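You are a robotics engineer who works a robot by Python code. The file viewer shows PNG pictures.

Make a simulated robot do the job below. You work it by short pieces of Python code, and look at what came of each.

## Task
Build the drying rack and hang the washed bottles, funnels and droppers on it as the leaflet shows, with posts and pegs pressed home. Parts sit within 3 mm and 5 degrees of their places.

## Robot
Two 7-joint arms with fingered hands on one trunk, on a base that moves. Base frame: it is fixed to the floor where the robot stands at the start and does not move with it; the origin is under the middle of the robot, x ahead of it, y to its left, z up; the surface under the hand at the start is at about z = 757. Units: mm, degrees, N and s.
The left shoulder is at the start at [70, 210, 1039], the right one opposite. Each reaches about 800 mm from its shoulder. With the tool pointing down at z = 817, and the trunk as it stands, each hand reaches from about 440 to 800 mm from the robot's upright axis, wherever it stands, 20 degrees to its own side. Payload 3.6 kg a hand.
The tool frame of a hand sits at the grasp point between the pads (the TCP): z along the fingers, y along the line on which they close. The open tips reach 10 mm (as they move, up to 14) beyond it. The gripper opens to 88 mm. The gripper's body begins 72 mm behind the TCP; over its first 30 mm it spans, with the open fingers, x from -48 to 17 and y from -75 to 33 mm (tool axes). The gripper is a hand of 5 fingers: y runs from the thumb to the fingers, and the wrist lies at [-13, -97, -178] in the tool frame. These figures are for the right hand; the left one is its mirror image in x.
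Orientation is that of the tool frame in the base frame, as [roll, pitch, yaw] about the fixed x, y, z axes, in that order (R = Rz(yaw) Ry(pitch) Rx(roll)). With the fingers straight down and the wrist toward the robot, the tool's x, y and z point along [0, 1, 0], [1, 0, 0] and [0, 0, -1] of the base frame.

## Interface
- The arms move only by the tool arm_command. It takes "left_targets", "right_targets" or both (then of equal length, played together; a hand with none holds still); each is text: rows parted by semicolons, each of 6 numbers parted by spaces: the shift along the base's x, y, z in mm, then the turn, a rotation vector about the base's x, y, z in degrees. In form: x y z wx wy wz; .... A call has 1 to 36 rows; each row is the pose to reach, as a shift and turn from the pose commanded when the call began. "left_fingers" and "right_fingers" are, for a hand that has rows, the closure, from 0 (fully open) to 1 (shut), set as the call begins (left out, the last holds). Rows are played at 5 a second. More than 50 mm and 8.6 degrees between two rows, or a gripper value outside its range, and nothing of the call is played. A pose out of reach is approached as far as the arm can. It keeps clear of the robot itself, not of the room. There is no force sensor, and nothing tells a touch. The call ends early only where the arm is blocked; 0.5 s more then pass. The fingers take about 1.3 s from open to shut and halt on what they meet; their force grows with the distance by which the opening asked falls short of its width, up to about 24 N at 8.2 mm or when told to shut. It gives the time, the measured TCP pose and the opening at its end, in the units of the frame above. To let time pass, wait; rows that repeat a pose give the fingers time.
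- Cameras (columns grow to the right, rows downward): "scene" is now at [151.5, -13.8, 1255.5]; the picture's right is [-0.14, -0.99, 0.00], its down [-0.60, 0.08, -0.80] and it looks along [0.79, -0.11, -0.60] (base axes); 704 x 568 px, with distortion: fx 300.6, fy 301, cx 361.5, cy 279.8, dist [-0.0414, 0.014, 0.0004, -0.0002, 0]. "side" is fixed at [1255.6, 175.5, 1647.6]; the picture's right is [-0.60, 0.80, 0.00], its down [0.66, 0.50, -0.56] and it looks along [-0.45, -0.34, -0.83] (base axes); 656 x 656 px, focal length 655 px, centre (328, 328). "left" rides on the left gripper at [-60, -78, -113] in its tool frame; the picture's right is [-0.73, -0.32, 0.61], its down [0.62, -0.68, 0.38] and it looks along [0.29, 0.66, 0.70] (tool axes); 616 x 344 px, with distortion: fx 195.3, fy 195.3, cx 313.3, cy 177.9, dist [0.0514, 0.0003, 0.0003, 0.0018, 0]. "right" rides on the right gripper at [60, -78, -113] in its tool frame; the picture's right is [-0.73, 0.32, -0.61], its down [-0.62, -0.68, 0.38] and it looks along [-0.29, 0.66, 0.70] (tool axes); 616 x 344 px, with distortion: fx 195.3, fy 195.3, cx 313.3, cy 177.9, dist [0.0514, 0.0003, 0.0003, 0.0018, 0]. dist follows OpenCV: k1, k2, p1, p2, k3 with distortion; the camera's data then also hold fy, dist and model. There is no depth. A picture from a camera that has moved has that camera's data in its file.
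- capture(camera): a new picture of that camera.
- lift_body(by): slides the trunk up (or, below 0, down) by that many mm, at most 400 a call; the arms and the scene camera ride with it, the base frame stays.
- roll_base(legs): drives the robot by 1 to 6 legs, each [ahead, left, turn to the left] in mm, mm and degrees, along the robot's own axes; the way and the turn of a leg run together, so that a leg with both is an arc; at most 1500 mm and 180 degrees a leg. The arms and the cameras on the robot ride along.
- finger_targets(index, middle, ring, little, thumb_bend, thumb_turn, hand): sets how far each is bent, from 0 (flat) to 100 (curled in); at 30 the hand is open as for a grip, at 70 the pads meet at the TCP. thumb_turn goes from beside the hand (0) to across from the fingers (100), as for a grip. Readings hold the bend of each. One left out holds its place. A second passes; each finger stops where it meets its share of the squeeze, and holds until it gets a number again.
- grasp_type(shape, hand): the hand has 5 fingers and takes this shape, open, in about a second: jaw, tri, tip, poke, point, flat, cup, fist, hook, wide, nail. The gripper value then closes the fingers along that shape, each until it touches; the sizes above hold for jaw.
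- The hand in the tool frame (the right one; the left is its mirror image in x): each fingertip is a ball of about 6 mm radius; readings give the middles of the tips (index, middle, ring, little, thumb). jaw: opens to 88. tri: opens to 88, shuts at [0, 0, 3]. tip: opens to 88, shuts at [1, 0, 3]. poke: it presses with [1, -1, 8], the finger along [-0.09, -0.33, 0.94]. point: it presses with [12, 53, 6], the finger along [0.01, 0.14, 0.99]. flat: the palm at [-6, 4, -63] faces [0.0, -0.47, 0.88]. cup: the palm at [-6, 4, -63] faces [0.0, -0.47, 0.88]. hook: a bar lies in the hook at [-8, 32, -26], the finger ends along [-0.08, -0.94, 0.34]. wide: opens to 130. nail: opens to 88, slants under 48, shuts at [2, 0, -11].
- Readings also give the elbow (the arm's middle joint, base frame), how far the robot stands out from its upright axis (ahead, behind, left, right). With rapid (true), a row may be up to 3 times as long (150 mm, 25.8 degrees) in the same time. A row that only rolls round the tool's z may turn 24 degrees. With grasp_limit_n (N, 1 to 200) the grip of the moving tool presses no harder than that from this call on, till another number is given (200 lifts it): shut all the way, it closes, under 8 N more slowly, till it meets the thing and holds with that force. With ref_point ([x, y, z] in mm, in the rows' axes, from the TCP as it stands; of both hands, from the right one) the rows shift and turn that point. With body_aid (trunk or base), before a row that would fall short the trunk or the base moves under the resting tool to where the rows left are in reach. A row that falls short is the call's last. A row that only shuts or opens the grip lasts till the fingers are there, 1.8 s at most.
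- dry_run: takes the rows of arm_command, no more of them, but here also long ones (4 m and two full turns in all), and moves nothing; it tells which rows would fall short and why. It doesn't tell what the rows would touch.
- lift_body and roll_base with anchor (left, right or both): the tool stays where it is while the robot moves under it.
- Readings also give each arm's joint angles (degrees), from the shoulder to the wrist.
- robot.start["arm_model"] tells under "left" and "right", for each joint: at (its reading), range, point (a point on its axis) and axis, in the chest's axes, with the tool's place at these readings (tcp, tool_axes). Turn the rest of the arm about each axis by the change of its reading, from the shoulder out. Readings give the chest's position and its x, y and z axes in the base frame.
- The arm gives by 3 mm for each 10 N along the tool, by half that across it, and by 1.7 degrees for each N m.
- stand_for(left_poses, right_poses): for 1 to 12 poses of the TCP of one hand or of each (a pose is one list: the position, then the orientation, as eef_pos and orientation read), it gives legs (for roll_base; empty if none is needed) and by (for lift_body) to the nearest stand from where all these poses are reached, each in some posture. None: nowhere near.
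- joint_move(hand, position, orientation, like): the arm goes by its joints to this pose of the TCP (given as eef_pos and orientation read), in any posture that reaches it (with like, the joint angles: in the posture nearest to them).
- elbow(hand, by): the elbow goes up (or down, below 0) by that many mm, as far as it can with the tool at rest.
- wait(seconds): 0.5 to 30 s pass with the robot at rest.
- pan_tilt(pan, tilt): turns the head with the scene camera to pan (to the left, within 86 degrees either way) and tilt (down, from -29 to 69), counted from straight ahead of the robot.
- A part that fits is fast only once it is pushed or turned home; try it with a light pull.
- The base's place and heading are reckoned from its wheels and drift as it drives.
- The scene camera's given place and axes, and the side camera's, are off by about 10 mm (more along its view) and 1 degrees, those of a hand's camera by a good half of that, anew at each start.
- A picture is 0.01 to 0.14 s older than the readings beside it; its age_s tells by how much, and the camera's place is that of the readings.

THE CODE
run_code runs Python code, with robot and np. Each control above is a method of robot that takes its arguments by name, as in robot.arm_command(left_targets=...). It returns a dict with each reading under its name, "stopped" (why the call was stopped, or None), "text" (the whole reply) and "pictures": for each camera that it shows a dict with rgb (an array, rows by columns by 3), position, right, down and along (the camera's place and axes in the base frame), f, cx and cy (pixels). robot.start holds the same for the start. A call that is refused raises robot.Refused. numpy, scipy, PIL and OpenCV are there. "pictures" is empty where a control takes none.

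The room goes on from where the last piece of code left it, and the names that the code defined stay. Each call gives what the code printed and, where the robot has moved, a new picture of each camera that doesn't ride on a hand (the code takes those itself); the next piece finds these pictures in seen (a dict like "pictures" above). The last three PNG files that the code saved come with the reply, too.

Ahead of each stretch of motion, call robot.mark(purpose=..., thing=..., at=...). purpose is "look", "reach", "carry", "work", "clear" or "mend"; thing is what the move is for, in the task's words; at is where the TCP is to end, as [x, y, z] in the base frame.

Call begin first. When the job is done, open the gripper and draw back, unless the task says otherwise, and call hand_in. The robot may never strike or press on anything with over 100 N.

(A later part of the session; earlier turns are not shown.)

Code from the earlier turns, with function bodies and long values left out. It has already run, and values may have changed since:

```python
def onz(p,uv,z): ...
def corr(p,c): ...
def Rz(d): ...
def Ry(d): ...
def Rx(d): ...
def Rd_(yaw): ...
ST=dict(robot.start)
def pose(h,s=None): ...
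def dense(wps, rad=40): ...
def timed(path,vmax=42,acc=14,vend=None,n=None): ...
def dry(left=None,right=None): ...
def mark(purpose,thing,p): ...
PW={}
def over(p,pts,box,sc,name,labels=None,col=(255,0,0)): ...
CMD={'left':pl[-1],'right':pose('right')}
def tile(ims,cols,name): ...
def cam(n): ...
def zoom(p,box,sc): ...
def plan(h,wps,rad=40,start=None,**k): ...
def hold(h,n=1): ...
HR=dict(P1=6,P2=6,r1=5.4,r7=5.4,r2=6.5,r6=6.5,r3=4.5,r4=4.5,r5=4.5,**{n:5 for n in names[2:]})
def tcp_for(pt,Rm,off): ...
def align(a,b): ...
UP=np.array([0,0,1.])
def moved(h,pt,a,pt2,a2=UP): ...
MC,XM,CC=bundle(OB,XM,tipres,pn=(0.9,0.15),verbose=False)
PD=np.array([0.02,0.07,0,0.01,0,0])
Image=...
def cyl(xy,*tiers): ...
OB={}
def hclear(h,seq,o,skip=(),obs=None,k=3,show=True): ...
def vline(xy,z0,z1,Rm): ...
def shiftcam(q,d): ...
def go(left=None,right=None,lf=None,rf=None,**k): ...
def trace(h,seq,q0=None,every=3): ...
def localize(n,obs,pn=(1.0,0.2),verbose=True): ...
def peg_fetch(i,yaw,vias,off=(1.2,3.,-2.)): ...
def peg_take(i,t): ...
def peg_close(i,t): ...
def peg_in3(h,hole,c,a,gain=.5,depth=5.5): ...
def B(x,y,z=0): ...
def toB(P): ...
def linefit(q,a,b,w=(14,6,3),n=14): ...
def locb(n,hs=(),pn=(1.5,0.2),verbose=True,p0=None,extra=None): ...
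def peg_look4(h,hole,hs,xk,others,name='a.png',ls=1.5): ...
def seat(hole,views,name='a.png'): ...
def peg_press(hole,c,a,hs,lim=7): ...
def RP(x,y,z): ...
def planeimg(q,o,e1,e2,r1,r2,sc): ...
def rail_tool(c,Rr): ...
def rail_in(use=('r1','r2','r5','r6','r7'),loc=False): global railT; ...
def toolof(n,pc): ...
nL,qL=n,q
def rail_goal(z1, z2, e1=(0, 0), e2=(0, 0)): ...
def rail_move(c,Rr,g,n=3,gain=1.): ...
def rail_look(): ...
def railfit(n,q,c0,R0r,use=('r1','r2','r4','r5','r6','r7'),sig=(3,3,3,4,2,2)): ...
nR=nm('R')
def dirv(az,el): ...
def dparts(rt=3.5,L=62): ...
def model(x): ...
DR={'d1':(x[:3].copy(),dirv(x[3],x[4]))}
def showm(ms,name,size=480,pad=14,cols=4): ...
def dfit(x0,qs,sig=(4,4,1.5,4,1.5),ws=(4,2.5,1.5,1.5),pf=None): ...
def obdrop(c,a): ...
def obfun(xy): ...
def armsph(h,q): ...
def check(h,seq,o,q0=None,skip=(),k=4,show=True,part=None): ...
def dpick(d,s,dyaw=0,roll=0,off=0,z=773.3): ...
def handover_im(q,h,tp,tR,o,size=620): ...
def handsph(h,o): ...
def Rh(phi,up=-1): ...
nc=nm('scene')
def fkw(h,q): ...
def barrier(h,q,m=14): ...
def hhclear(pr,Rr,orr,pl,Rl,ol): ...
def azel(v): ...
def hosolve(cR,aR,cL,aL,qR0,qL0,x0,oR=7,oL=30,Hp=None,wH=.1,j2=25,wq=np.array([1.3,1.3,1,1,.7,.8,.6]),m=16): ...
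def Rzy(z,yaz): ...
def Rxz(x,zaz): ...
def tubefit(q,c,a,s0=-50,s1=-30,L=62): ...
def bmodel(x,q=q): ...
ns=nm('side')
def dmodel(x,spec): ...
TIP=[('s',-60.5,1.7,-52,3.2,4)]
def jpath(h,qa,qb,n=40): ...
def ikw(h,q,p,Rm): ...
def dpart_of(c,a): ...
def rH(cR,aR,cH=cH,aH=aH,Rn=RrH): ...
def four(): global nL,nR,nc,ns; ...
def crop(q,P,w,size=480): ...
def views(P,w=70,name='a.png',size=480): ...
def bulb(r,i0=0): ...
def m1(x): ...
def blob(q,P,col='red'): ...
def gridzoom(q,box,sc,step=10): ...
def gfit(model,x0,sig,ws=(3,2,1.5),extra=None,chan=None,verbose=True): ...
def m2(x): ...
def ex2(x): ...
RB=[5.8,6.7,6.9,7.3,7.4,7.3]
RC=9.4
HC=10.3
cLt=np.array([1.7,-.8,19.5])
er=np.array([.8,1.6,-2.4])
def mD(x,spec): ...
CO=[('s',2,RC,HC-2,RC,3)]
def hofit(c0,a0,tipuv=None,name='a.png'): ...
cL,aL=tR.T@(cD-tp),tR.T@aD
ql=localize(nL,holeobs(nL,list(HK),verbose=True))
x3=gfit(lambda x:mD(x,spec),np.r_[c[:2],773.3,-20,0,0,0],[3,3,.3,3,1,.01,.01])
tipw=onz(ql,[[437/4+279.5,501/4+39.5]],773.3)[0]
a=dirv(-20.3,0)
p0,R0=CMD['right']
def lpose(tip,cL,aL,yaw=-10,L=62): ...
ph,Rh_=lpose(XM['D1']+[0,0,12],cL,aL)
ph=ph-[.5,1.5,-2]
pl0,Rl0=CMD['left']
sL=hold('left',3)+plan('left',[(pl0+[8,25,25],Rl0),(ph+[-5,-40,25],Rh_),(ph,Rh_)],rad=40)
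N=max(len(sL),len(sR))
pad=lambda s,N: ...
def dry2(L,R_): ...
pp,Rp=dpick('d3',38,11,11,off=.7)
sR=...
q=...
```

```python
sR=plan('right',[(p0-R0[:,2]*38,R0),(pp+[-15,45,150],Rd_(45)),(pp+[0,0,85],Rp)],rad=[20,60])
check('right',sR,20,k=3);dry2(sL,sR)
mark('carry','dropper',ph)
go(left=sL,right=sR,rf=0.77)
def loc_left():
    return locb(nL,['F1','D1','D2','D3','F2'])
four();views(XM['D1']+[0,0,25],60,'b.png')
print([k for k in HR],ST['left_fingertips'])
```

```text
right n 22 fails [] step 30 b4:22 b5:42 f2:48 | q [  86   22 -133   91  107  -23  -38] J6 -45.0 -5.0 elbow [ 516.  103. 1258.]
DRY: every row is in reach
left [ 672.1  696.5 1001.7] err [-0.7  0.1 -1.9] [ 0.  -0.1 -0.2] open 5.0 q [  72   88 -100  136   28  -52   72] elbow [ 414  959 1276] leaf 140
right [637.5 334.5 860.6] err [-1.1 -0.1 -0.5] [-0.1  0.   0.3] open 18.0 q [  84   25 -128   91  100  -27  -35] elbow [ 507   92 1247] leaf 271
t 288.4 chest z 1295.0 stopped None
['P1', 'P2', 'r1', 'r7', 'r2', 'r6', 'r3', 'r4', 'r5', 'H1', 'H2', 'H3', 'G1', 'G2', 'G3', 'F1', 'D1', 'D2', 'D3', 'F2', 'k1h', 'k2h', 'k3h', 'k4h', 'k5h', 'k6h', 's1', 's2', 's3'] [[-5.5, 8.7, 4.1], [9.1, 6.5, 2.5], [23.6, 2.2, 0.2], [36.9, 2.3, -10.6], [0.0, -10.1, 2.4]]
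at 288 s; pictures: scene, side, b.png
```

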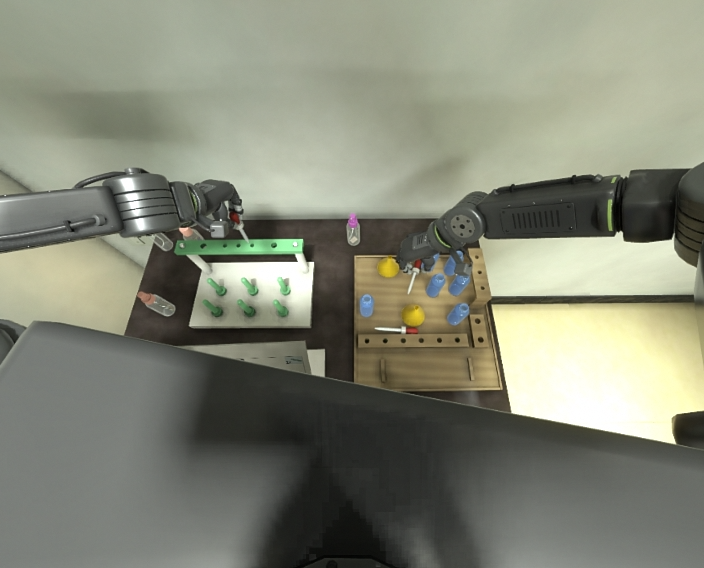

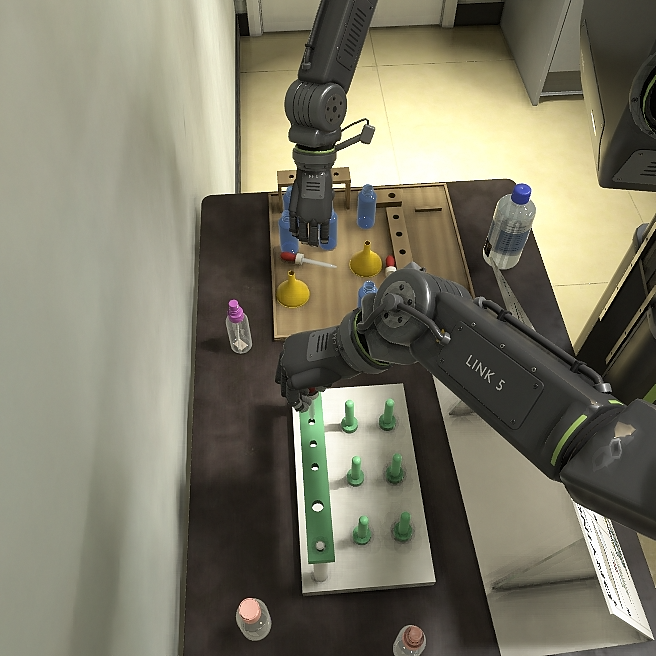

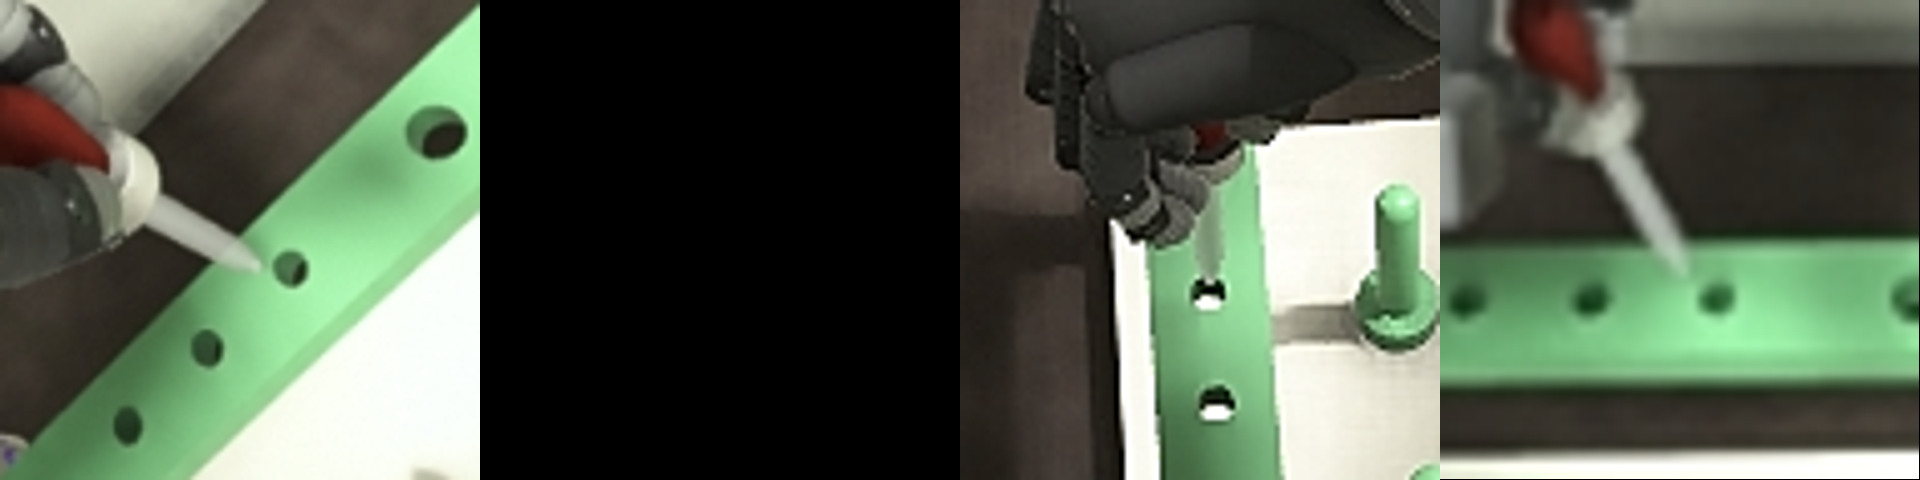

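```python
RAILH=['F1','D1','D2','D3','F2']
def reg(q,hs,verbose=True,ws=(3,2,1.5)):
    # shift the camera so that the named rail holes fit
    def model(x): return [(shiftcam(q,x[:2]),XM[h],UP,[('c',0,HR[h]+x[2],0,340,18)]) for h in hs]
    x=gfit(model,[0,0,0],[3,3,.3],ws=ws,verbose=verbose,chan=[0,1,0]);return shiftcam(q,x[:2]),model(x)
ql=locb(nL,['F1','D1','D2','D3']);ql,m1_=reg(ql,['F1','D1','D2','D3'])
qs_,m2_=reg(corr(cam(ns),PD),['D2','D3']);qc_,m3_=reg(cam(nc),['F1','D1','D2','D3'])
tp,tR=toolof(nL,ql);print('tool by camera',tp,'read',PW[nL]['tool'][0])
TUBE=[('s',-48,3.3,-14,3.3,8)]
spec=[(ql,TUBE+TIP+[('c',0,RC,-70,20,5)]),(qs_,[('s',-48,3.3,-25,3.3,6),('s',-58,2.2,-52,3.1,3)]),(qc_,TUBE+TIP)]
def mD2(x,spec):
    a=dirv(90,0)*np.tan(np.radians(x[4]))+dirv(0,0)*np.tan(np.radians(x[3]))+UP;a/=np.linalg.norm(a);return [(q,x[:3],a,p) for q,p in spec]
c0=tp+tR@cL
x=gfit(lambda x:mD2(x,spec),np.r_[c0,0,0],[2,2,1,3,3],extra=lambda x:(tR.T@(x[:3]+17*mD2(x,spec)[0][2]-tp)-[-.5,.5,3])/[.8,.8,1])
ms=mD2(x,spec);a=ms[0][2];tip=x[:3]-62*a;print('tip-hole',tip-XM['D1'],'in left',tR.T@(x[:3]-tp),tR.T@(tip-tp))
showm([(q,c,a,p) for q,c,a,p in ms]+[m1_[1],m2_[0],m3_[1]],'a.png',330,cols=6)
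```

```text
L252 loc [ 0.6  -0.18  1.46  0.03  0.12 -0.06] edges [ 0  1 15  1] holes ['F1', 'D1', 'D2', 'D3'] res 0.06
fit [ 0.02 -0.03 -0.05] +- [0.06 0.06 0.04] med 0.06 inl 1.00 ex []
fit [-0.65  0.81 -1.29] +- [0.11 0.11 0.08] med 0.33 inl 0.89 ex []
fit [ 0.16  0.28 -0.36] +- [0.13 0.12 0.09] med 0.06 inl 1.00 ex []
tool by camera [ 673.5  696.8 1001.6] read [ 672.1  696.5 1001.7]
fit [673.36 698.   982.82  -0.48  -2.22] +- [0.2  0.17 0.35 0.26 0.23] med 0.19 inl 0.96 ex [ 1.2 -1.2 -1.3]
tip-hole [ 0.   3.4 13.4] in left [ 1.  -1.4 18.7] [ 3.  -4.8 80.6]
at 288 s; pictures: a.png
```

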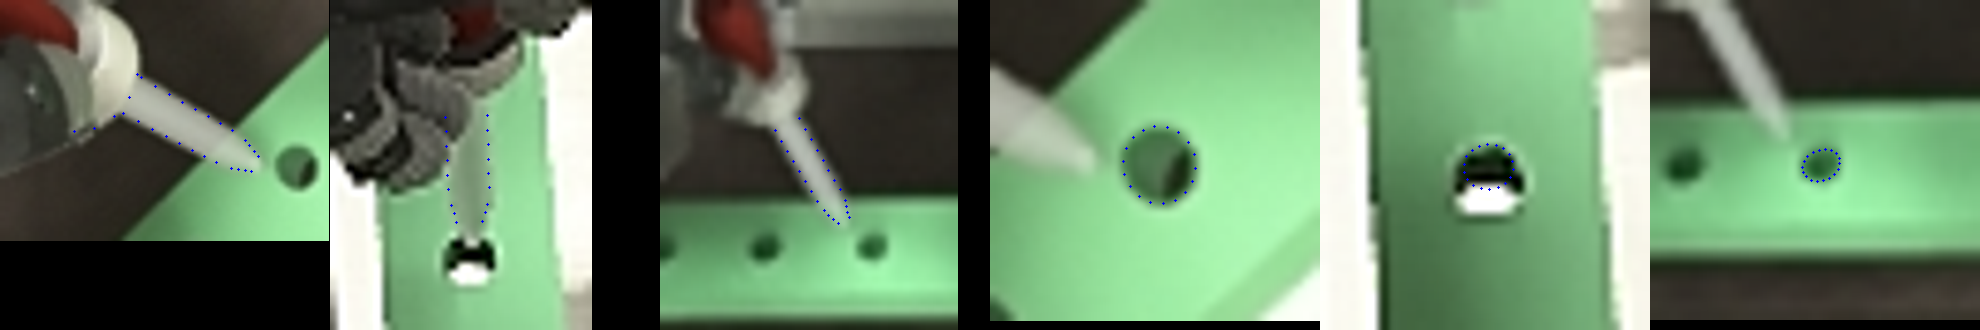

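```python
tg=moved('left',tip,a,XM['D1']+[0,0,1.5])
go(left=[(tg[0]+[0,0,6],tg[1]),tg])
def dlook(hole,cL,aL,hs,hside,name='a.png',smax=-14):
    four();ql=locb(nL,hs,verbose=False);ql,m1_=reg(ql,hs,False);qc_,_=reg(cam(nc),hs,False)
    qs_=corr(cam(ns),PD);qs_=shiftcam(qs_,[-.6,0])
    tp,tR=toolof(nL,ql);c0=tp+tR@cL;a0=tR@aL;smin=max(-60.5,(XM[hole][2]+2-c0[2]));
    TB=[('s',max(-48,smin),3.3,smax,3.3,8)]+(TIP if smin<=-60 else [('s',smin,np.interp(smin,[-60.5,-52],[1.7,3.2]),-52,3.2,3)] if smin<-54 else [])
    spec=[(ql,TB+[('c',0,RC,-70,20,5)]),(qs_,[('s',max(-48,smin),3.3,-25,3.3,6)]),(qc_,TB)]
    x=gfit(lambda x:mD2(x,spec),np.r_[c0,np.degrees(a0[:2])],[2,2,1,3,3],extra=lambda x:(tR.T@(x[:3]+17*mD2(x,spec)[0][2]-tp)-[-.5,.5,3])/[.8,.8,1])
    ms=mD2(x,spec);a=ms[0][2];tip=x[:3]-62*a;print('tip-hole',tip-XM[hole],'collar-hole',x[:3]-XM[hole],'tilt',x[3:5],'in left',tR.T@(x[:3]-tp),tR.T@(tip-tp),'cam-read',tp-PW[nL]['tool'][0])
    showm(ms,name,500,pad=16);return x[:3],a,tR.T@(x[:3]-tp),tR.T@a
cL,aL=tR.T@(x[:3]-tp),tR.T@a
c,a,cL,aL=dlook('D1',cL,aL,['F1','D2','D3'],None)
```

```text
left [674.  698.  989.6] err [ 0.6  1.8 -2.3] [ 0.2 -0.  -0.3] open 4.5 q [  70   87 -100  134   27  -48   74] elbow [ 421  954 1277] leaf 132
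t 289.3 chest z 1295.0 stopped None
fit [674.34 698.13 969.33   0.1    0.65] +- [0.21 0.16 0.37 0.3  0.24] med 0.25 inl 0.89 ex [ 1.4 -1.1 -0.8]
tip-hole [ 0.4  0.4 -0.2] collar-hole [ 0.5  1.1 61.8] tilt [0.1 0.6] in left [ 1.  -1.2 19.1] [ 2.1 -4.4 81. ] cam-read [ 0.5 -0.3 -1.1]
at 289 s; pictures: scene, side, a.png
```

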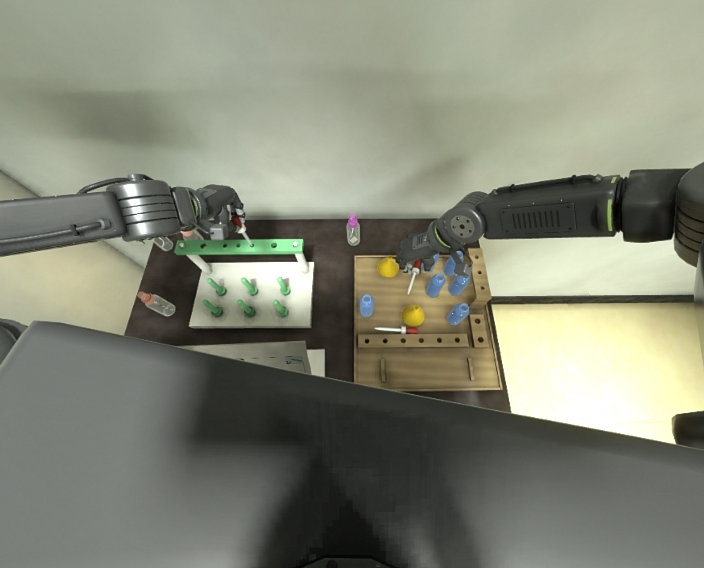

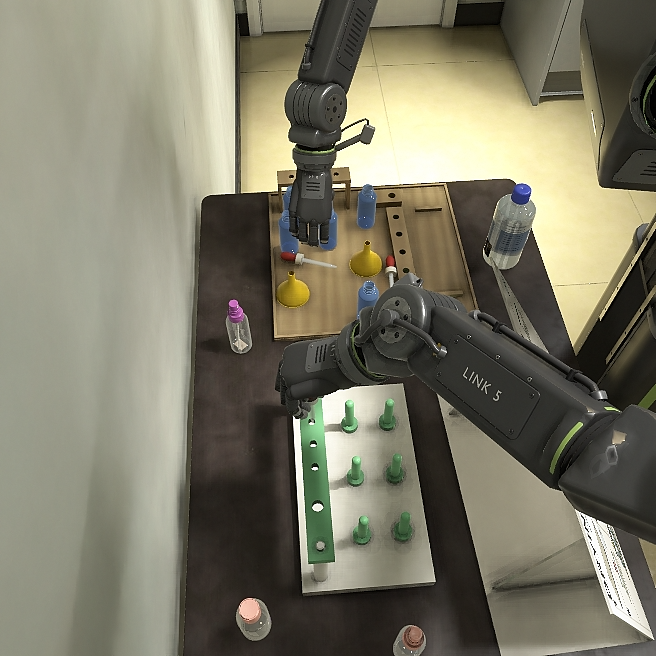

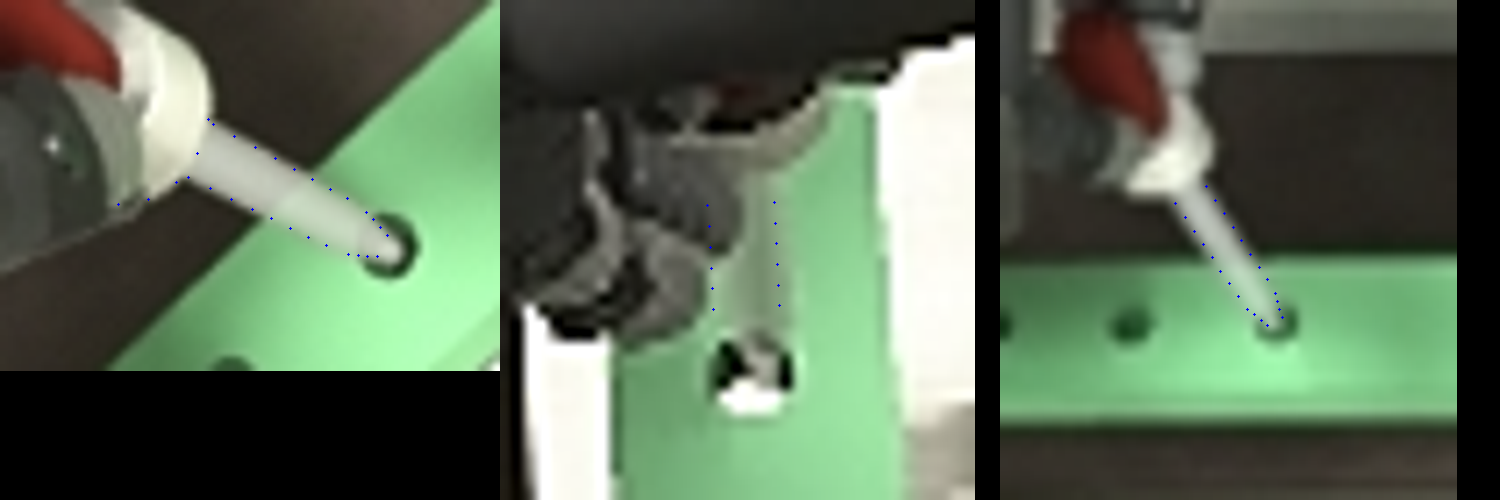

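```python
p,Rm=CMD['left']
s=plan('left',[(p+[-.4,-.7,-61.0],Rm)],vmax=16,acc=6)
go(left=s)
four();views(XM['D1']+[0,0,10],45,'b.png')
ql=locb(nL,['F1','D2','D3']);tp,tR=toolof(nL,ql);print('collar',tp+tR@cL-XM['D1'],ST['left_fingertips'])
```

```text
left [673.2 697.  928.8] err [ 0.1  1.5 -2.1] [ 0.2 -0.  -0.3] open 4.5 q [  66   81 -108  127   12  -44   86] elbow [ 444  942 1259] leaf 94
t 291.1 chest z 1296.0 stopped None
L260 loc [ 0.15  0.39  1.76  0.09  0.07 -0.02] edges [ 0 37 14  0] holes ['F1', 'D3'] res 0.04
collar [-0.9  1.1  1.4] [[-5.5, 8.7, 4.1], [9.1, 6.5, 2.5], [23.6, 2.2, 0.2], [36.9, 2.3, -10.6], [0.4, -10.3, 2.8]]
at 291 s; pictures: scene, side, b.png
```

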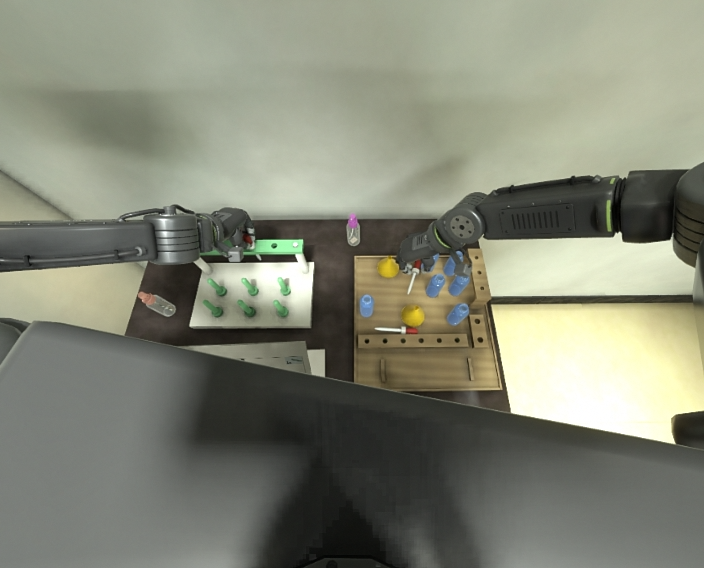

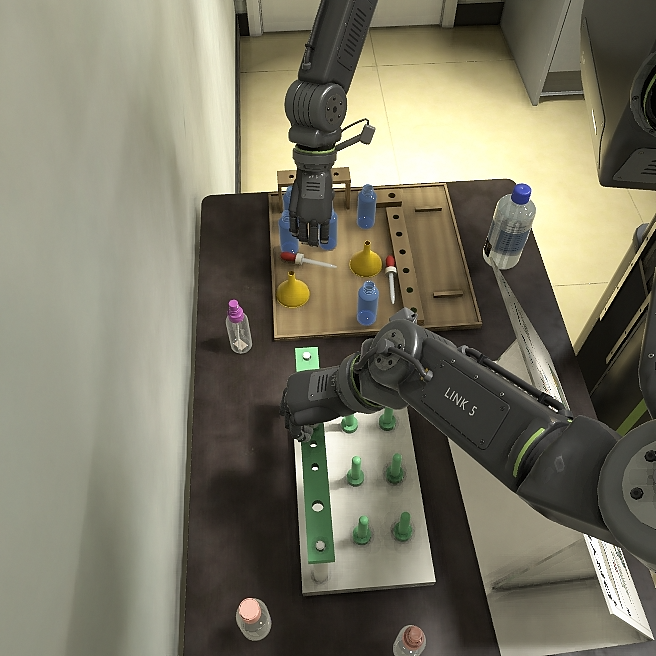

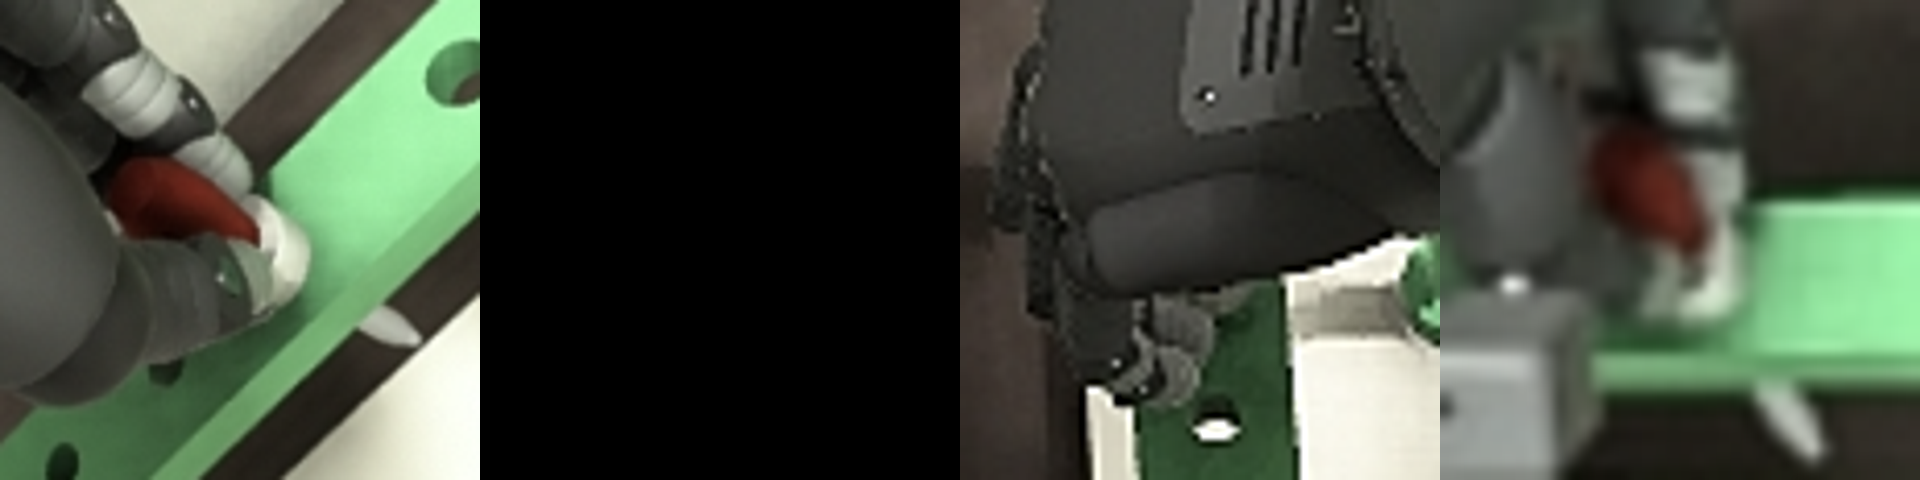

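```python
mark('clear','dropper',CMD['left'][0]+[0,0,70])
go(left=hold('left',1),lf=0.66)
OB['D1']=cyl(XM['D1'],(3.5,845,907),(9.5,907,918),(7.5,918,949))
four();qr=cam(nR);qs_=corr(cam(ns),PD);c,a=DR['d3']
tile([over(qr,[c,c-62*a,c+40*a,XM['f1'],XM['f2'],XM['b4']],(120,60,520,344),3,None),over(qs_,[c,c-62*a,c+40*a],(270,220,360,310),8,None)],2,'a.png')
```

```text
left [673.3 696.8 929. ] err [ 0.2  1.3 -1.9] [ 0.2 -0.  -0.3] open 28.5 q [  66   81 -108  127   12  -44   86] elbow [ 444  942 1259] leaf 94
t 292.5 chest z 1296.0 stopped None
at 292 s; pictures: scene, side
```

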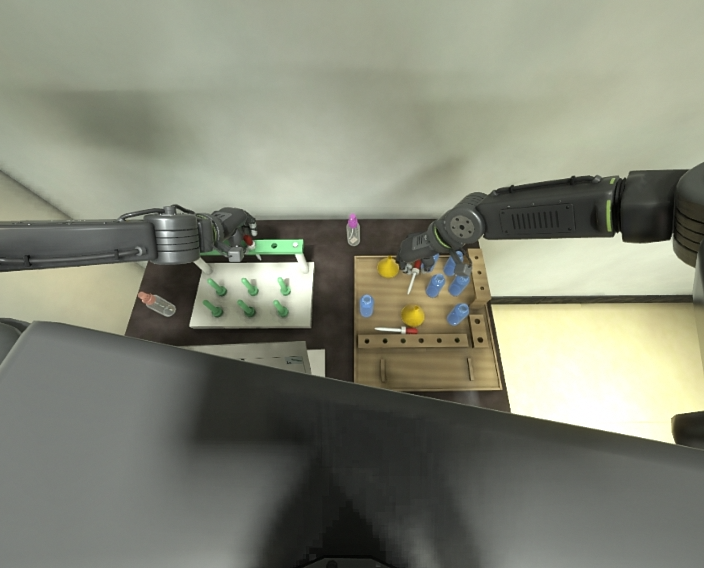

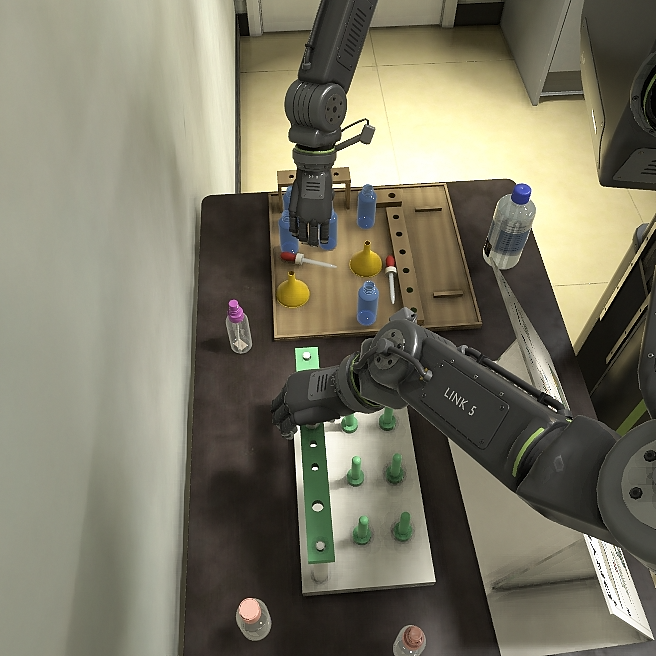

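```python
tile([over(qr,[c,c-62*a,c+40*a,XM['f1'],XM['f2'],XM['b4']],(160,60,520,344),3,None),over(qs_,[c,c-62*a,c+40*a],(270,220,360,310),8,None)],2,'a.png')
```

```text
at 292 s; pictures: none, as the robot has not moved
```

```python
def tile(ims,cols,name):
    h=max(i.shape[0] for i in ims);w=max(i.shape[1] for i in ims);rws=(len(ims)+cols-1)//cols
    o=np.zeros((h*rws,w*cols,3),np.uint8)
    for k,i in enumerate(ims): o[(k//cols)*h:(k//cols)*h+i.shape[0],(k%cols)*w:(k%cols)*w+i.shape[1]]=i
    im=Image.fromarray(o)
    if im.width>1950: im=im.resize((1950,int(im.height*1950/im.width)),Image.LANCZOS)
    im.save(name)
tile([over(qr,[c,c-62*a,c+40*a,XM['f1'],XM['f2'],XM['b4']],(200,100,500,344),3,None),over(qs_,[c,c-62*a,c+40*a],(270,220,360,310),8,None)],2,'a.png')
```

```text
at 292 s; pictures: a.png
```

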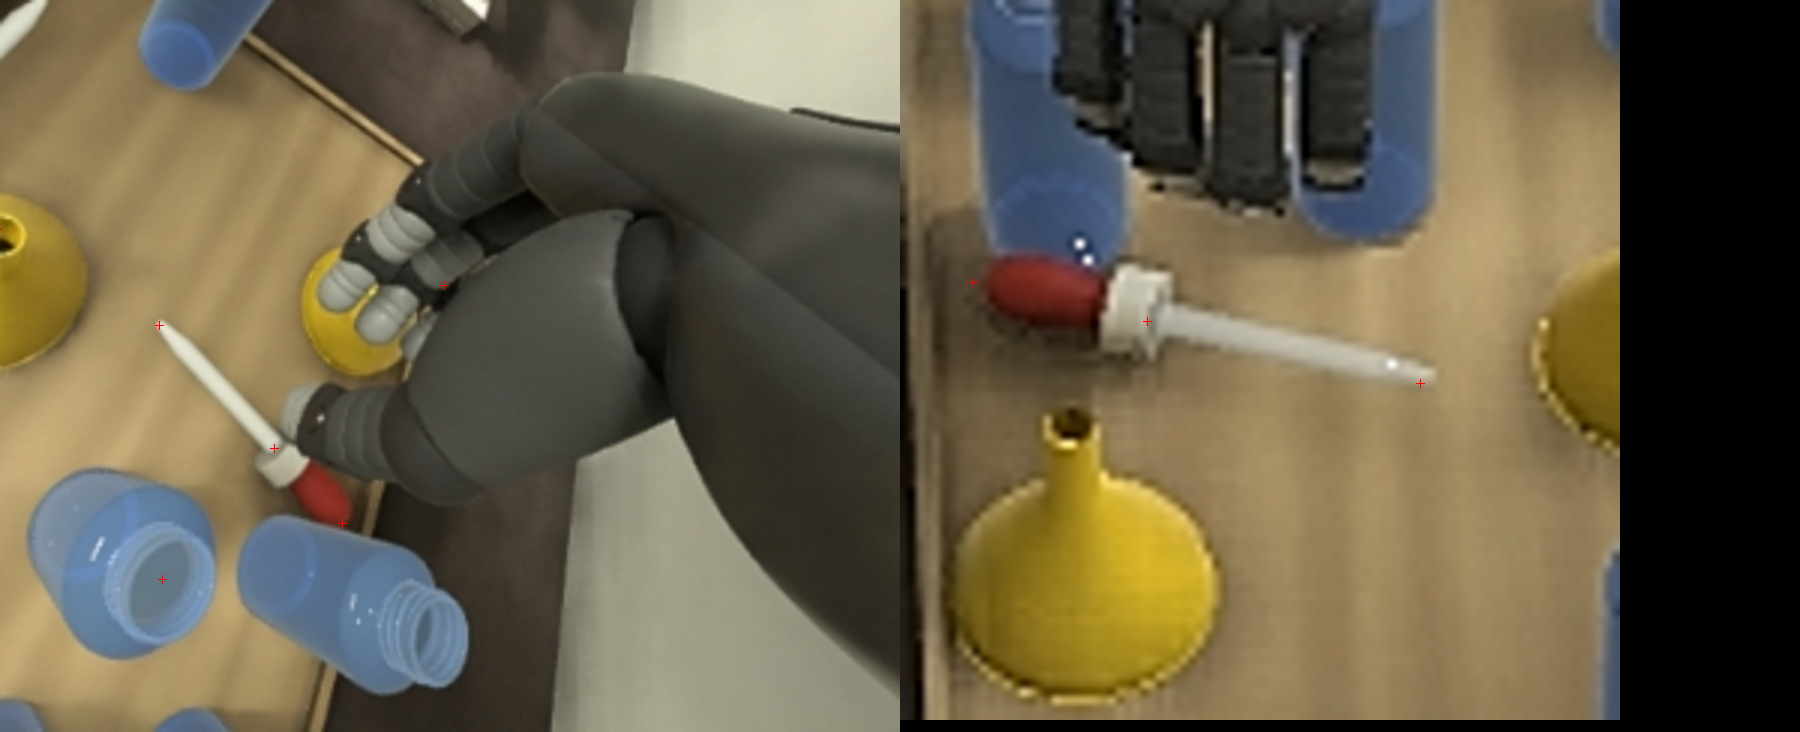

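```python
spec=[(qr,TUBE+TIP+[('s',2,RC,8,RC,3,1),('c',0,RC,-60,60,7)])]
x3=gfit(lambda x:mD(x,spec),np.r_[c[:2],773.3,-20.3,0,0,0],[2,2,.3,3,1,.01,.01],ws=(2.5,1.5,1.5));ms=mD(x3,spec)
DR['d3']=(x3[:3],dirv(x3[3],0));OB['d3']=obdrop(*DR['d3'])
def bm(x,q,z=None): return [(q,np.array([x[0],x[1],763.7]),UP,[('s',8,16,70,16,10),('c',x[2],x[3],0,345,24)])]
for b in('b4','b5'):
    xb=gfit(lambda x:bm(x,qr),[*XM[b][:2],92,9.6],[3,3,2,1]);ms+=bm(xb,qr);print(b,XM[b])
def fm(x,q): return [(q,np.array([x[0],x[1],764.5]),UP,[('c',0,28.5,10,130,12)])]
xf=gfit(lambda x:fm(x,qr),XM['f2'][:2],[3,3]);ms+=fm(xf,qr)
showm(ms,'a.png',480)
pp,Rp=dpick('d3',38,11,11,off=.7);tg=pp-[-1,0,-.3]
s=plan('right',[(tg,Rp)],vmax=22,acc=8);check('right',s,20,skip=('d3',))
```

```text
fit [674.8  320.99 773.2  -20.24   0.96   0.    -0.  ] +- [0.26 0.16 0.3  0.35 0.97] med 0.28 inl 0.91 ex []
fit [624.11 279.49  88.91  10.29] +- [0.16 0.07 0.48 0.07] med 0.61 inl 0.50 ex []
b4 [622.8 280.  855. ]
fit [691.3  286.32  92.24   9.94] +- [0.43 0.06 0.49 0.08] med 0.32 inl 0.68 ex []
b5 [690.8 287.4 855. ]
fit [693.96 389.07] +- [0.28 0.18] med 0.14 inl 0.83 ex []
right n 7 fails [] step 4 f2:5 b4:9 b5:27 f1:43 | q [  69   20 -124   74  105  -25  -49] J6 -27.0 -25.0 elbow [ 499.  121. 1174.]
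at 292 s; pictures: a.png
```

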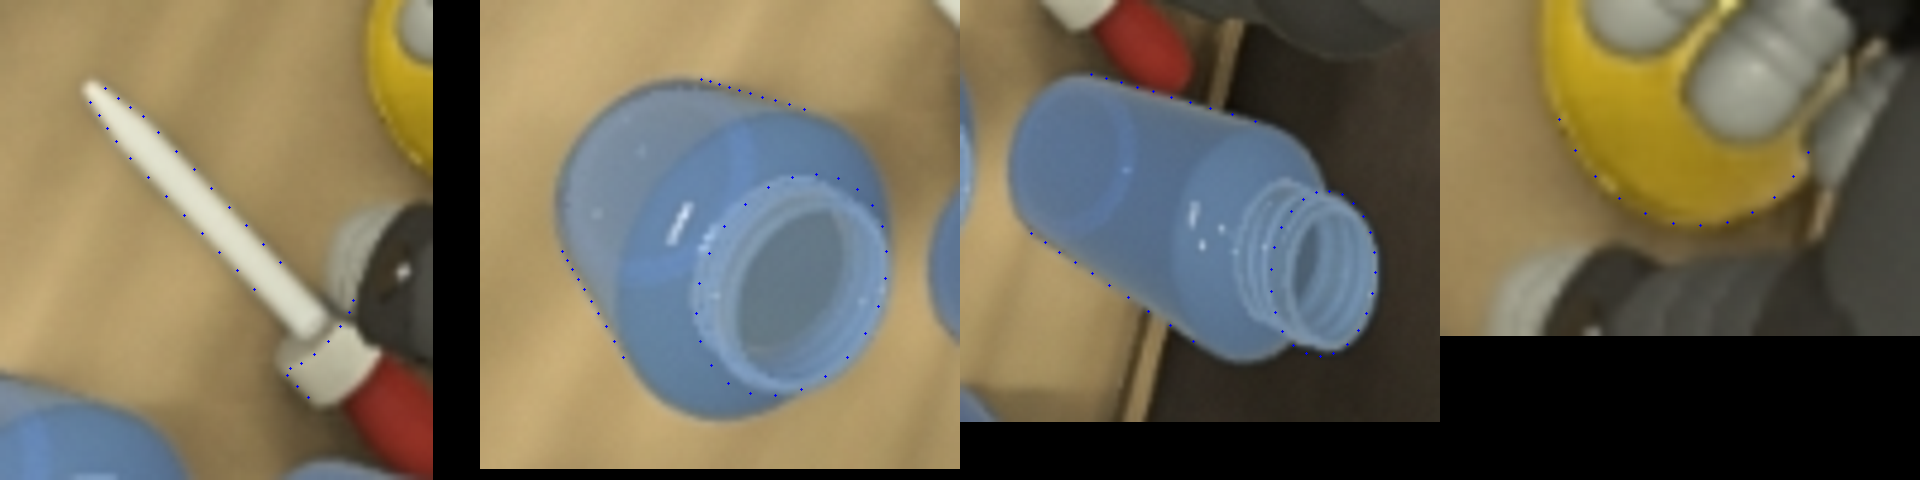

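```python
p,Rm=CMD['left'];sl=timed(dense([CMD['left'],(p+[0,0,75],Rm)]),n=len(s));check('left',sl,28)
mark('reach','dropper',pp)
go(left=sl,right=s)
e=pose('right')[0]-pp;print('err',e)
assert np.abs(e).max()<2.5
go(right=hold('right',1),rf=1.0,grasp_limit_n=8)
print(ST['right_fingertips'])
four();views(pp,70)
```

```text
left n 7 fails [] step 5 D1:7 rail:17 H2:76 P1:77 | q [  75   88 -103  135   30  -50   72] J6 -50.0 -44.0 elbow [ 415.  958. 1280.]
left [ 673.2  699.1 1003.3] err [ 0.2  3.6 -2.6] [ 0.2 -0.  -0.3] open 28.9 q [  74   88 -101  135   30  -50   72] elbow [ 414  959 1277] leaf 141
right [639.8 336.  778.3] err [-0.6  0.6  1.9] [-0.   0.   0.2] open 18.7 q [  68   21 -120   75  100  -27  -47] elbow [ 493  112 1170] leaf 273
t 294.4 chest z 1294.0 stopped None
err [0.4 0.6 2.2]
right [640.  334.3 777.7] err [-0.3 -1.1  1.3] [-0.1 -0.1  0.3] open 1.5 q [  68   21 -120   75  100  -27  -46] elbow [ 493  112 1170] leaf 274
t 296.3 chest z 1294.0 stopped None
[[5.6, 8.5, 3.8], [-8.9, 6.1, 3.3], [-23.9, 1.6, -0.4], [-36.0, 3.5, -9.6], [1.5, -8.3, 2.9]]
at 296 s; pictures: scene, side, a.png
```

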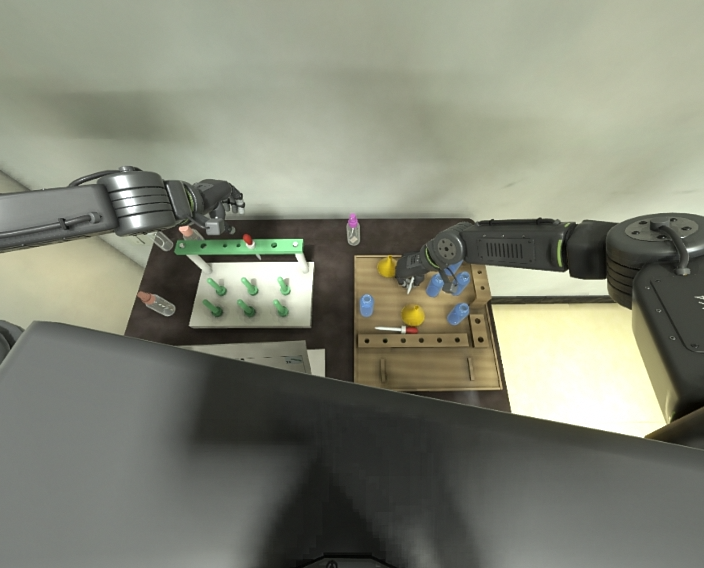

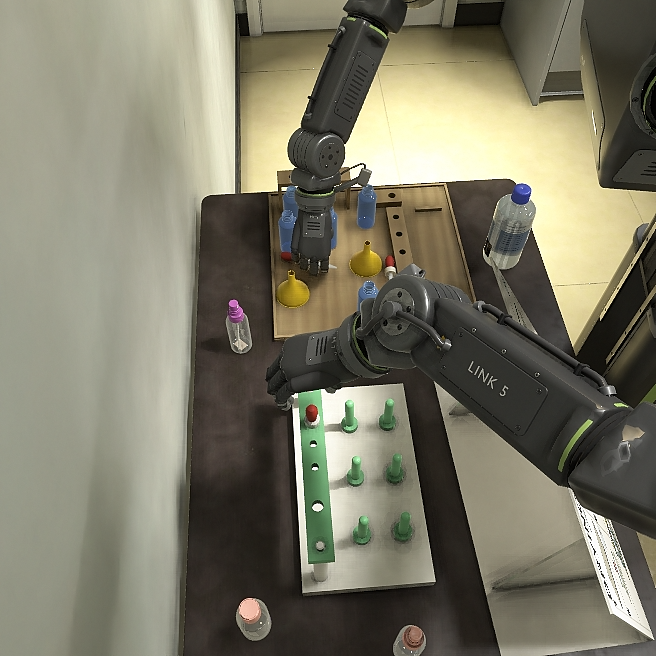

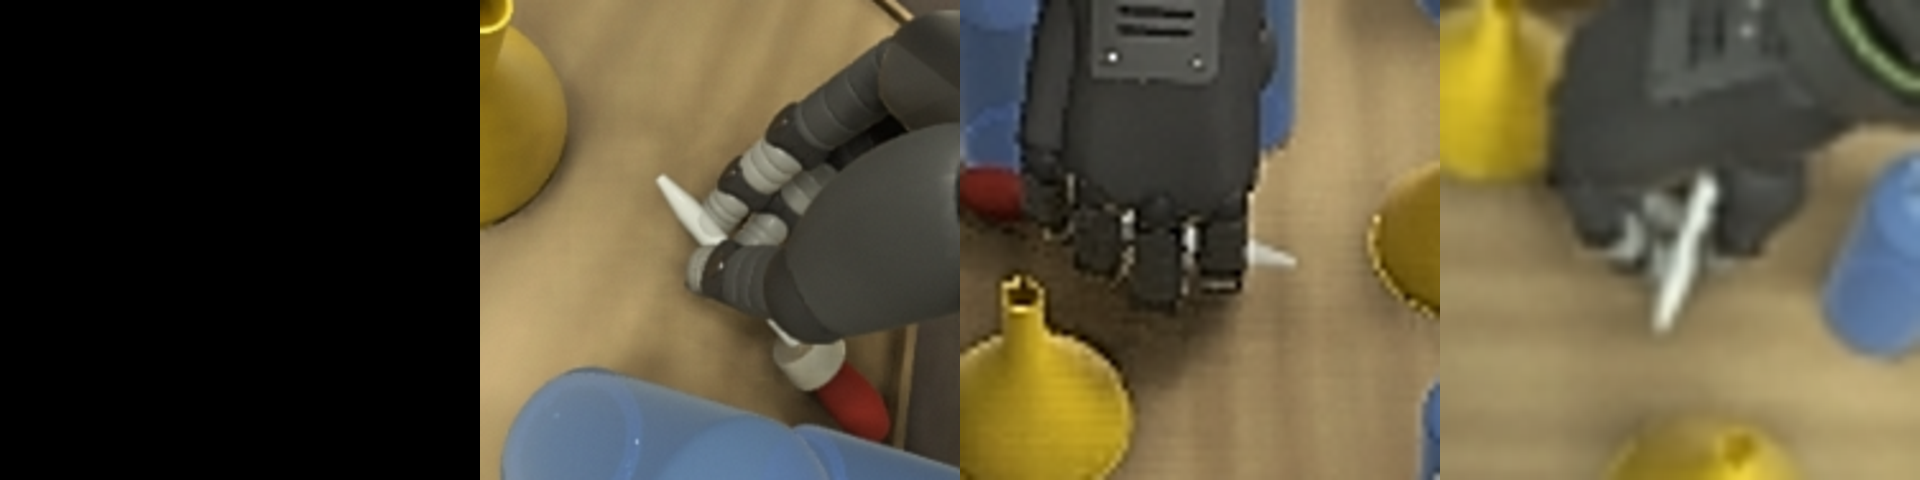

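```python
qr=cam(nR);tp,tR=PW[nR]['tool'];c,a=DR['d3']
spec=[(qr,TIP+CO+bulb(RB,1)[:3]+[('c',0,RC,-60,60,7),('c',HC,RC,-60,60,7)])]
x=gfit(lambda x:mD(x,spec),np.r_[c[:2],773.3,-21,0,0,0],[3,3,.5,4,1.5,.01,.01],ws=(4,2.5,1.5,1.5));ms=mD(x,spec)
cR,aR=tR.T@(x[:3]-tp),tR.T@dirv(x[3],x[4]);print(cR,azel(aR))
qs_=corr(cam(ns),PD);showm(ms,'a.png',600)
tile([zoom(PW[ns],(270,190,350,280),7),zoom(PW['S231'],(270,190,350,280),7)],2,'b.png')
OB.pop('d3',None)
cRp=np.array([-38.8,-11.,5.]);aRp=dirv(-165,8)
aH=dirv(30,55);cH=np.array([622,503,975.])
pH,RH_=rH(cRp,aRp,cH,aH);print(pH,azel(RH_[:,2]),azel(RH_[:,1]))
p0,R0=CMD['right'];R1=Rz(8)@R0
for via in([(p0+[1,3,14],R1),(p0+[0,5,100],R1)],[(p0+[1,3,14],R1),(p0+[0,5,95],R1),(p0+[-15,55,150],Rd_(50)@Rx(0)@Ry(-10))],[(p0+[1,3,14],R1),(p0+[0,5,95],R1),(p0+[-15,55,150],Rd_(60))]):
    s=plan('right',via+[(pH,RH_)],rad=30);q=check('right',s[1:],5,part=dpart_of(cR,aR),k=5)
```

```text
fit [676.56 321.69 773.21 -20.9    1.15   0.    -0.  ] +- [0.38 0.1  0.4  0.48 0.93] med 0.25 inl 0.80 ex []
[-38.   -5.7   5.8] [-168.    1.]
[602.1 492.  941.3] [ 17. -26.] [117. -20.]
right n 15 fails [] step 15 f2:8 part-b5:12 b4:13 part-f2:27 b5:33 | q [  66   25 -114  118   -1  -34  -22] J6 -35.0 -25.0 elbow [ 482.   97. 1166.]
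right n 22 fails [] step 25 f2:7 part-b5:13 b4:13 part-f2:27 b5:33 | q [  81   17 -130  118  -15  -36    7] J6 -47.0 -24.0 elbow [ 522.  130. 1227.]
right n 21 fails [] step 22 f2:8 part-b5:13 b4:13 part-f2:27 b5:33 | q [  76   20 -125  118  -11  -35   -2] J6 -36.0 -22.0 elbow [ 511.  117. 1209.]
at 296 s; pictures: a.png, b.png
```

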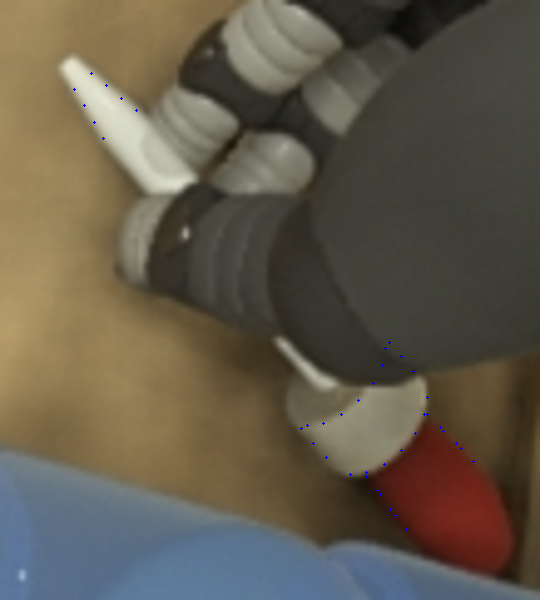

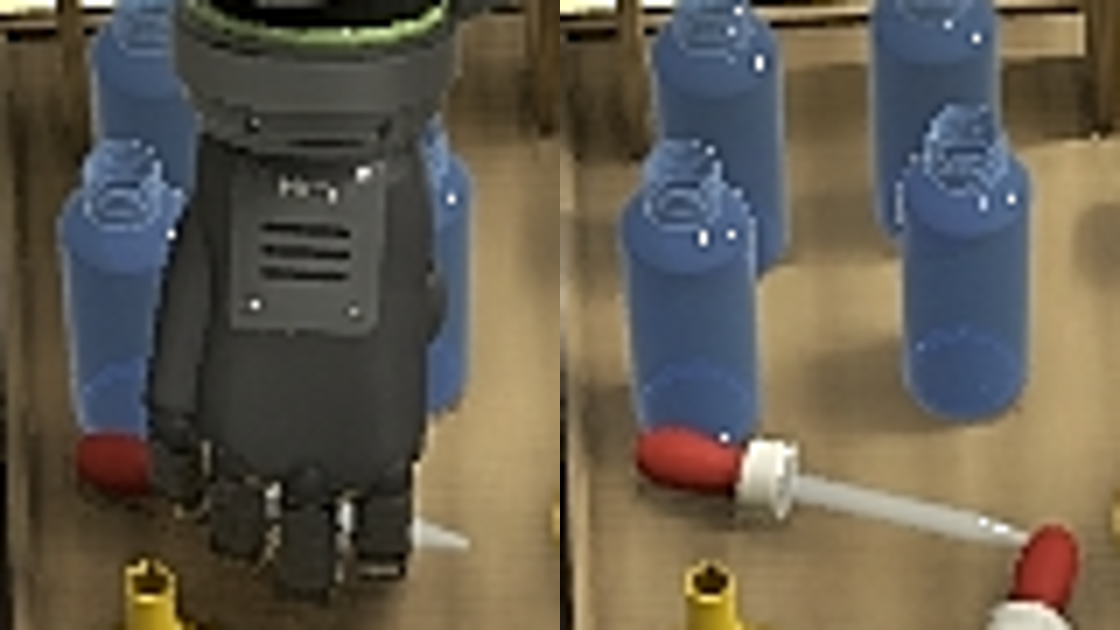

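```python
s=plan('right',[(p0+[1,3,14],R1),(p0+[0,5,100],R1),(pH,RH_)],rad=[8,45]);q=check('right',s[1:],5,part=dpart_of(cR,aR),k=5)
RlH=Rzy(-aH,-24);plH=tcp_for(cH,RlH,cLt)
sl=timed(dense([CMD['left'],(plH+aH*45+[10,45,5],RlH),(plH+aH*45-er,RlH)]),n=max(13,len(s)-2));sl=hold('left',len(s)-len(sl))+sl
check('left',sl,30);print('hh',min(hhclear(a[0],a[1],5,b[0],b[1],30).min() for a,b in zip(s,sl)))
mark('carry','dropper',pH)
go(left=sl,right=s)
four();views(cH-aH*10,70,'b.png');print(ST['right_fingertips'])
Image.fromarray(gridzoom(cam(nR),(270,170,400,330),5)).save('c.png')
```

```text
right n 15 fails [] step 15 f2:8 part-b5:12 b4:13 part-f2:26 b5:33 | q [  66   25 -114  118   -1  -34  -22] J6 -35.0 -24.0 elbow [ 482.   97. 1167.]
left n 16 fails [] step 7 D1:48 rail:88 P1:93 wall:131 | q [ 81  60 -96 119  82 -53  60] J6 -53.0 -50.0 elbow [ 543.  878. 1262.]
hh 60.2087676999588
left [ 654.6  517.3 1029.5] err [ 1.  -0.8 -1.2] [0.  0.1 0.1] open 28.9 q [ 80  60 -96 120  81 -52  60] elbow [ 544  880 1266] leaf 191
right [602.1 491.3 941.3] err [-0.  -0.7  0. ] [0.1 0.2 0.1] open 1.4 q [  63   26 -112  118    0  -34  -26] elbow [ 477   93 1161] leaf 118
t 300.1 chest z 1300.0 stopped None
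[[5.6, 8.5, 3.8], [-8.9, 7.2, 2.8], [-23.9, 1.6, -0.4], [-36.0, 3.5, -9.6], [0.0, -7.8, 3.2]]
at 300 s; pictures: scene, side, b.png, c.png
```

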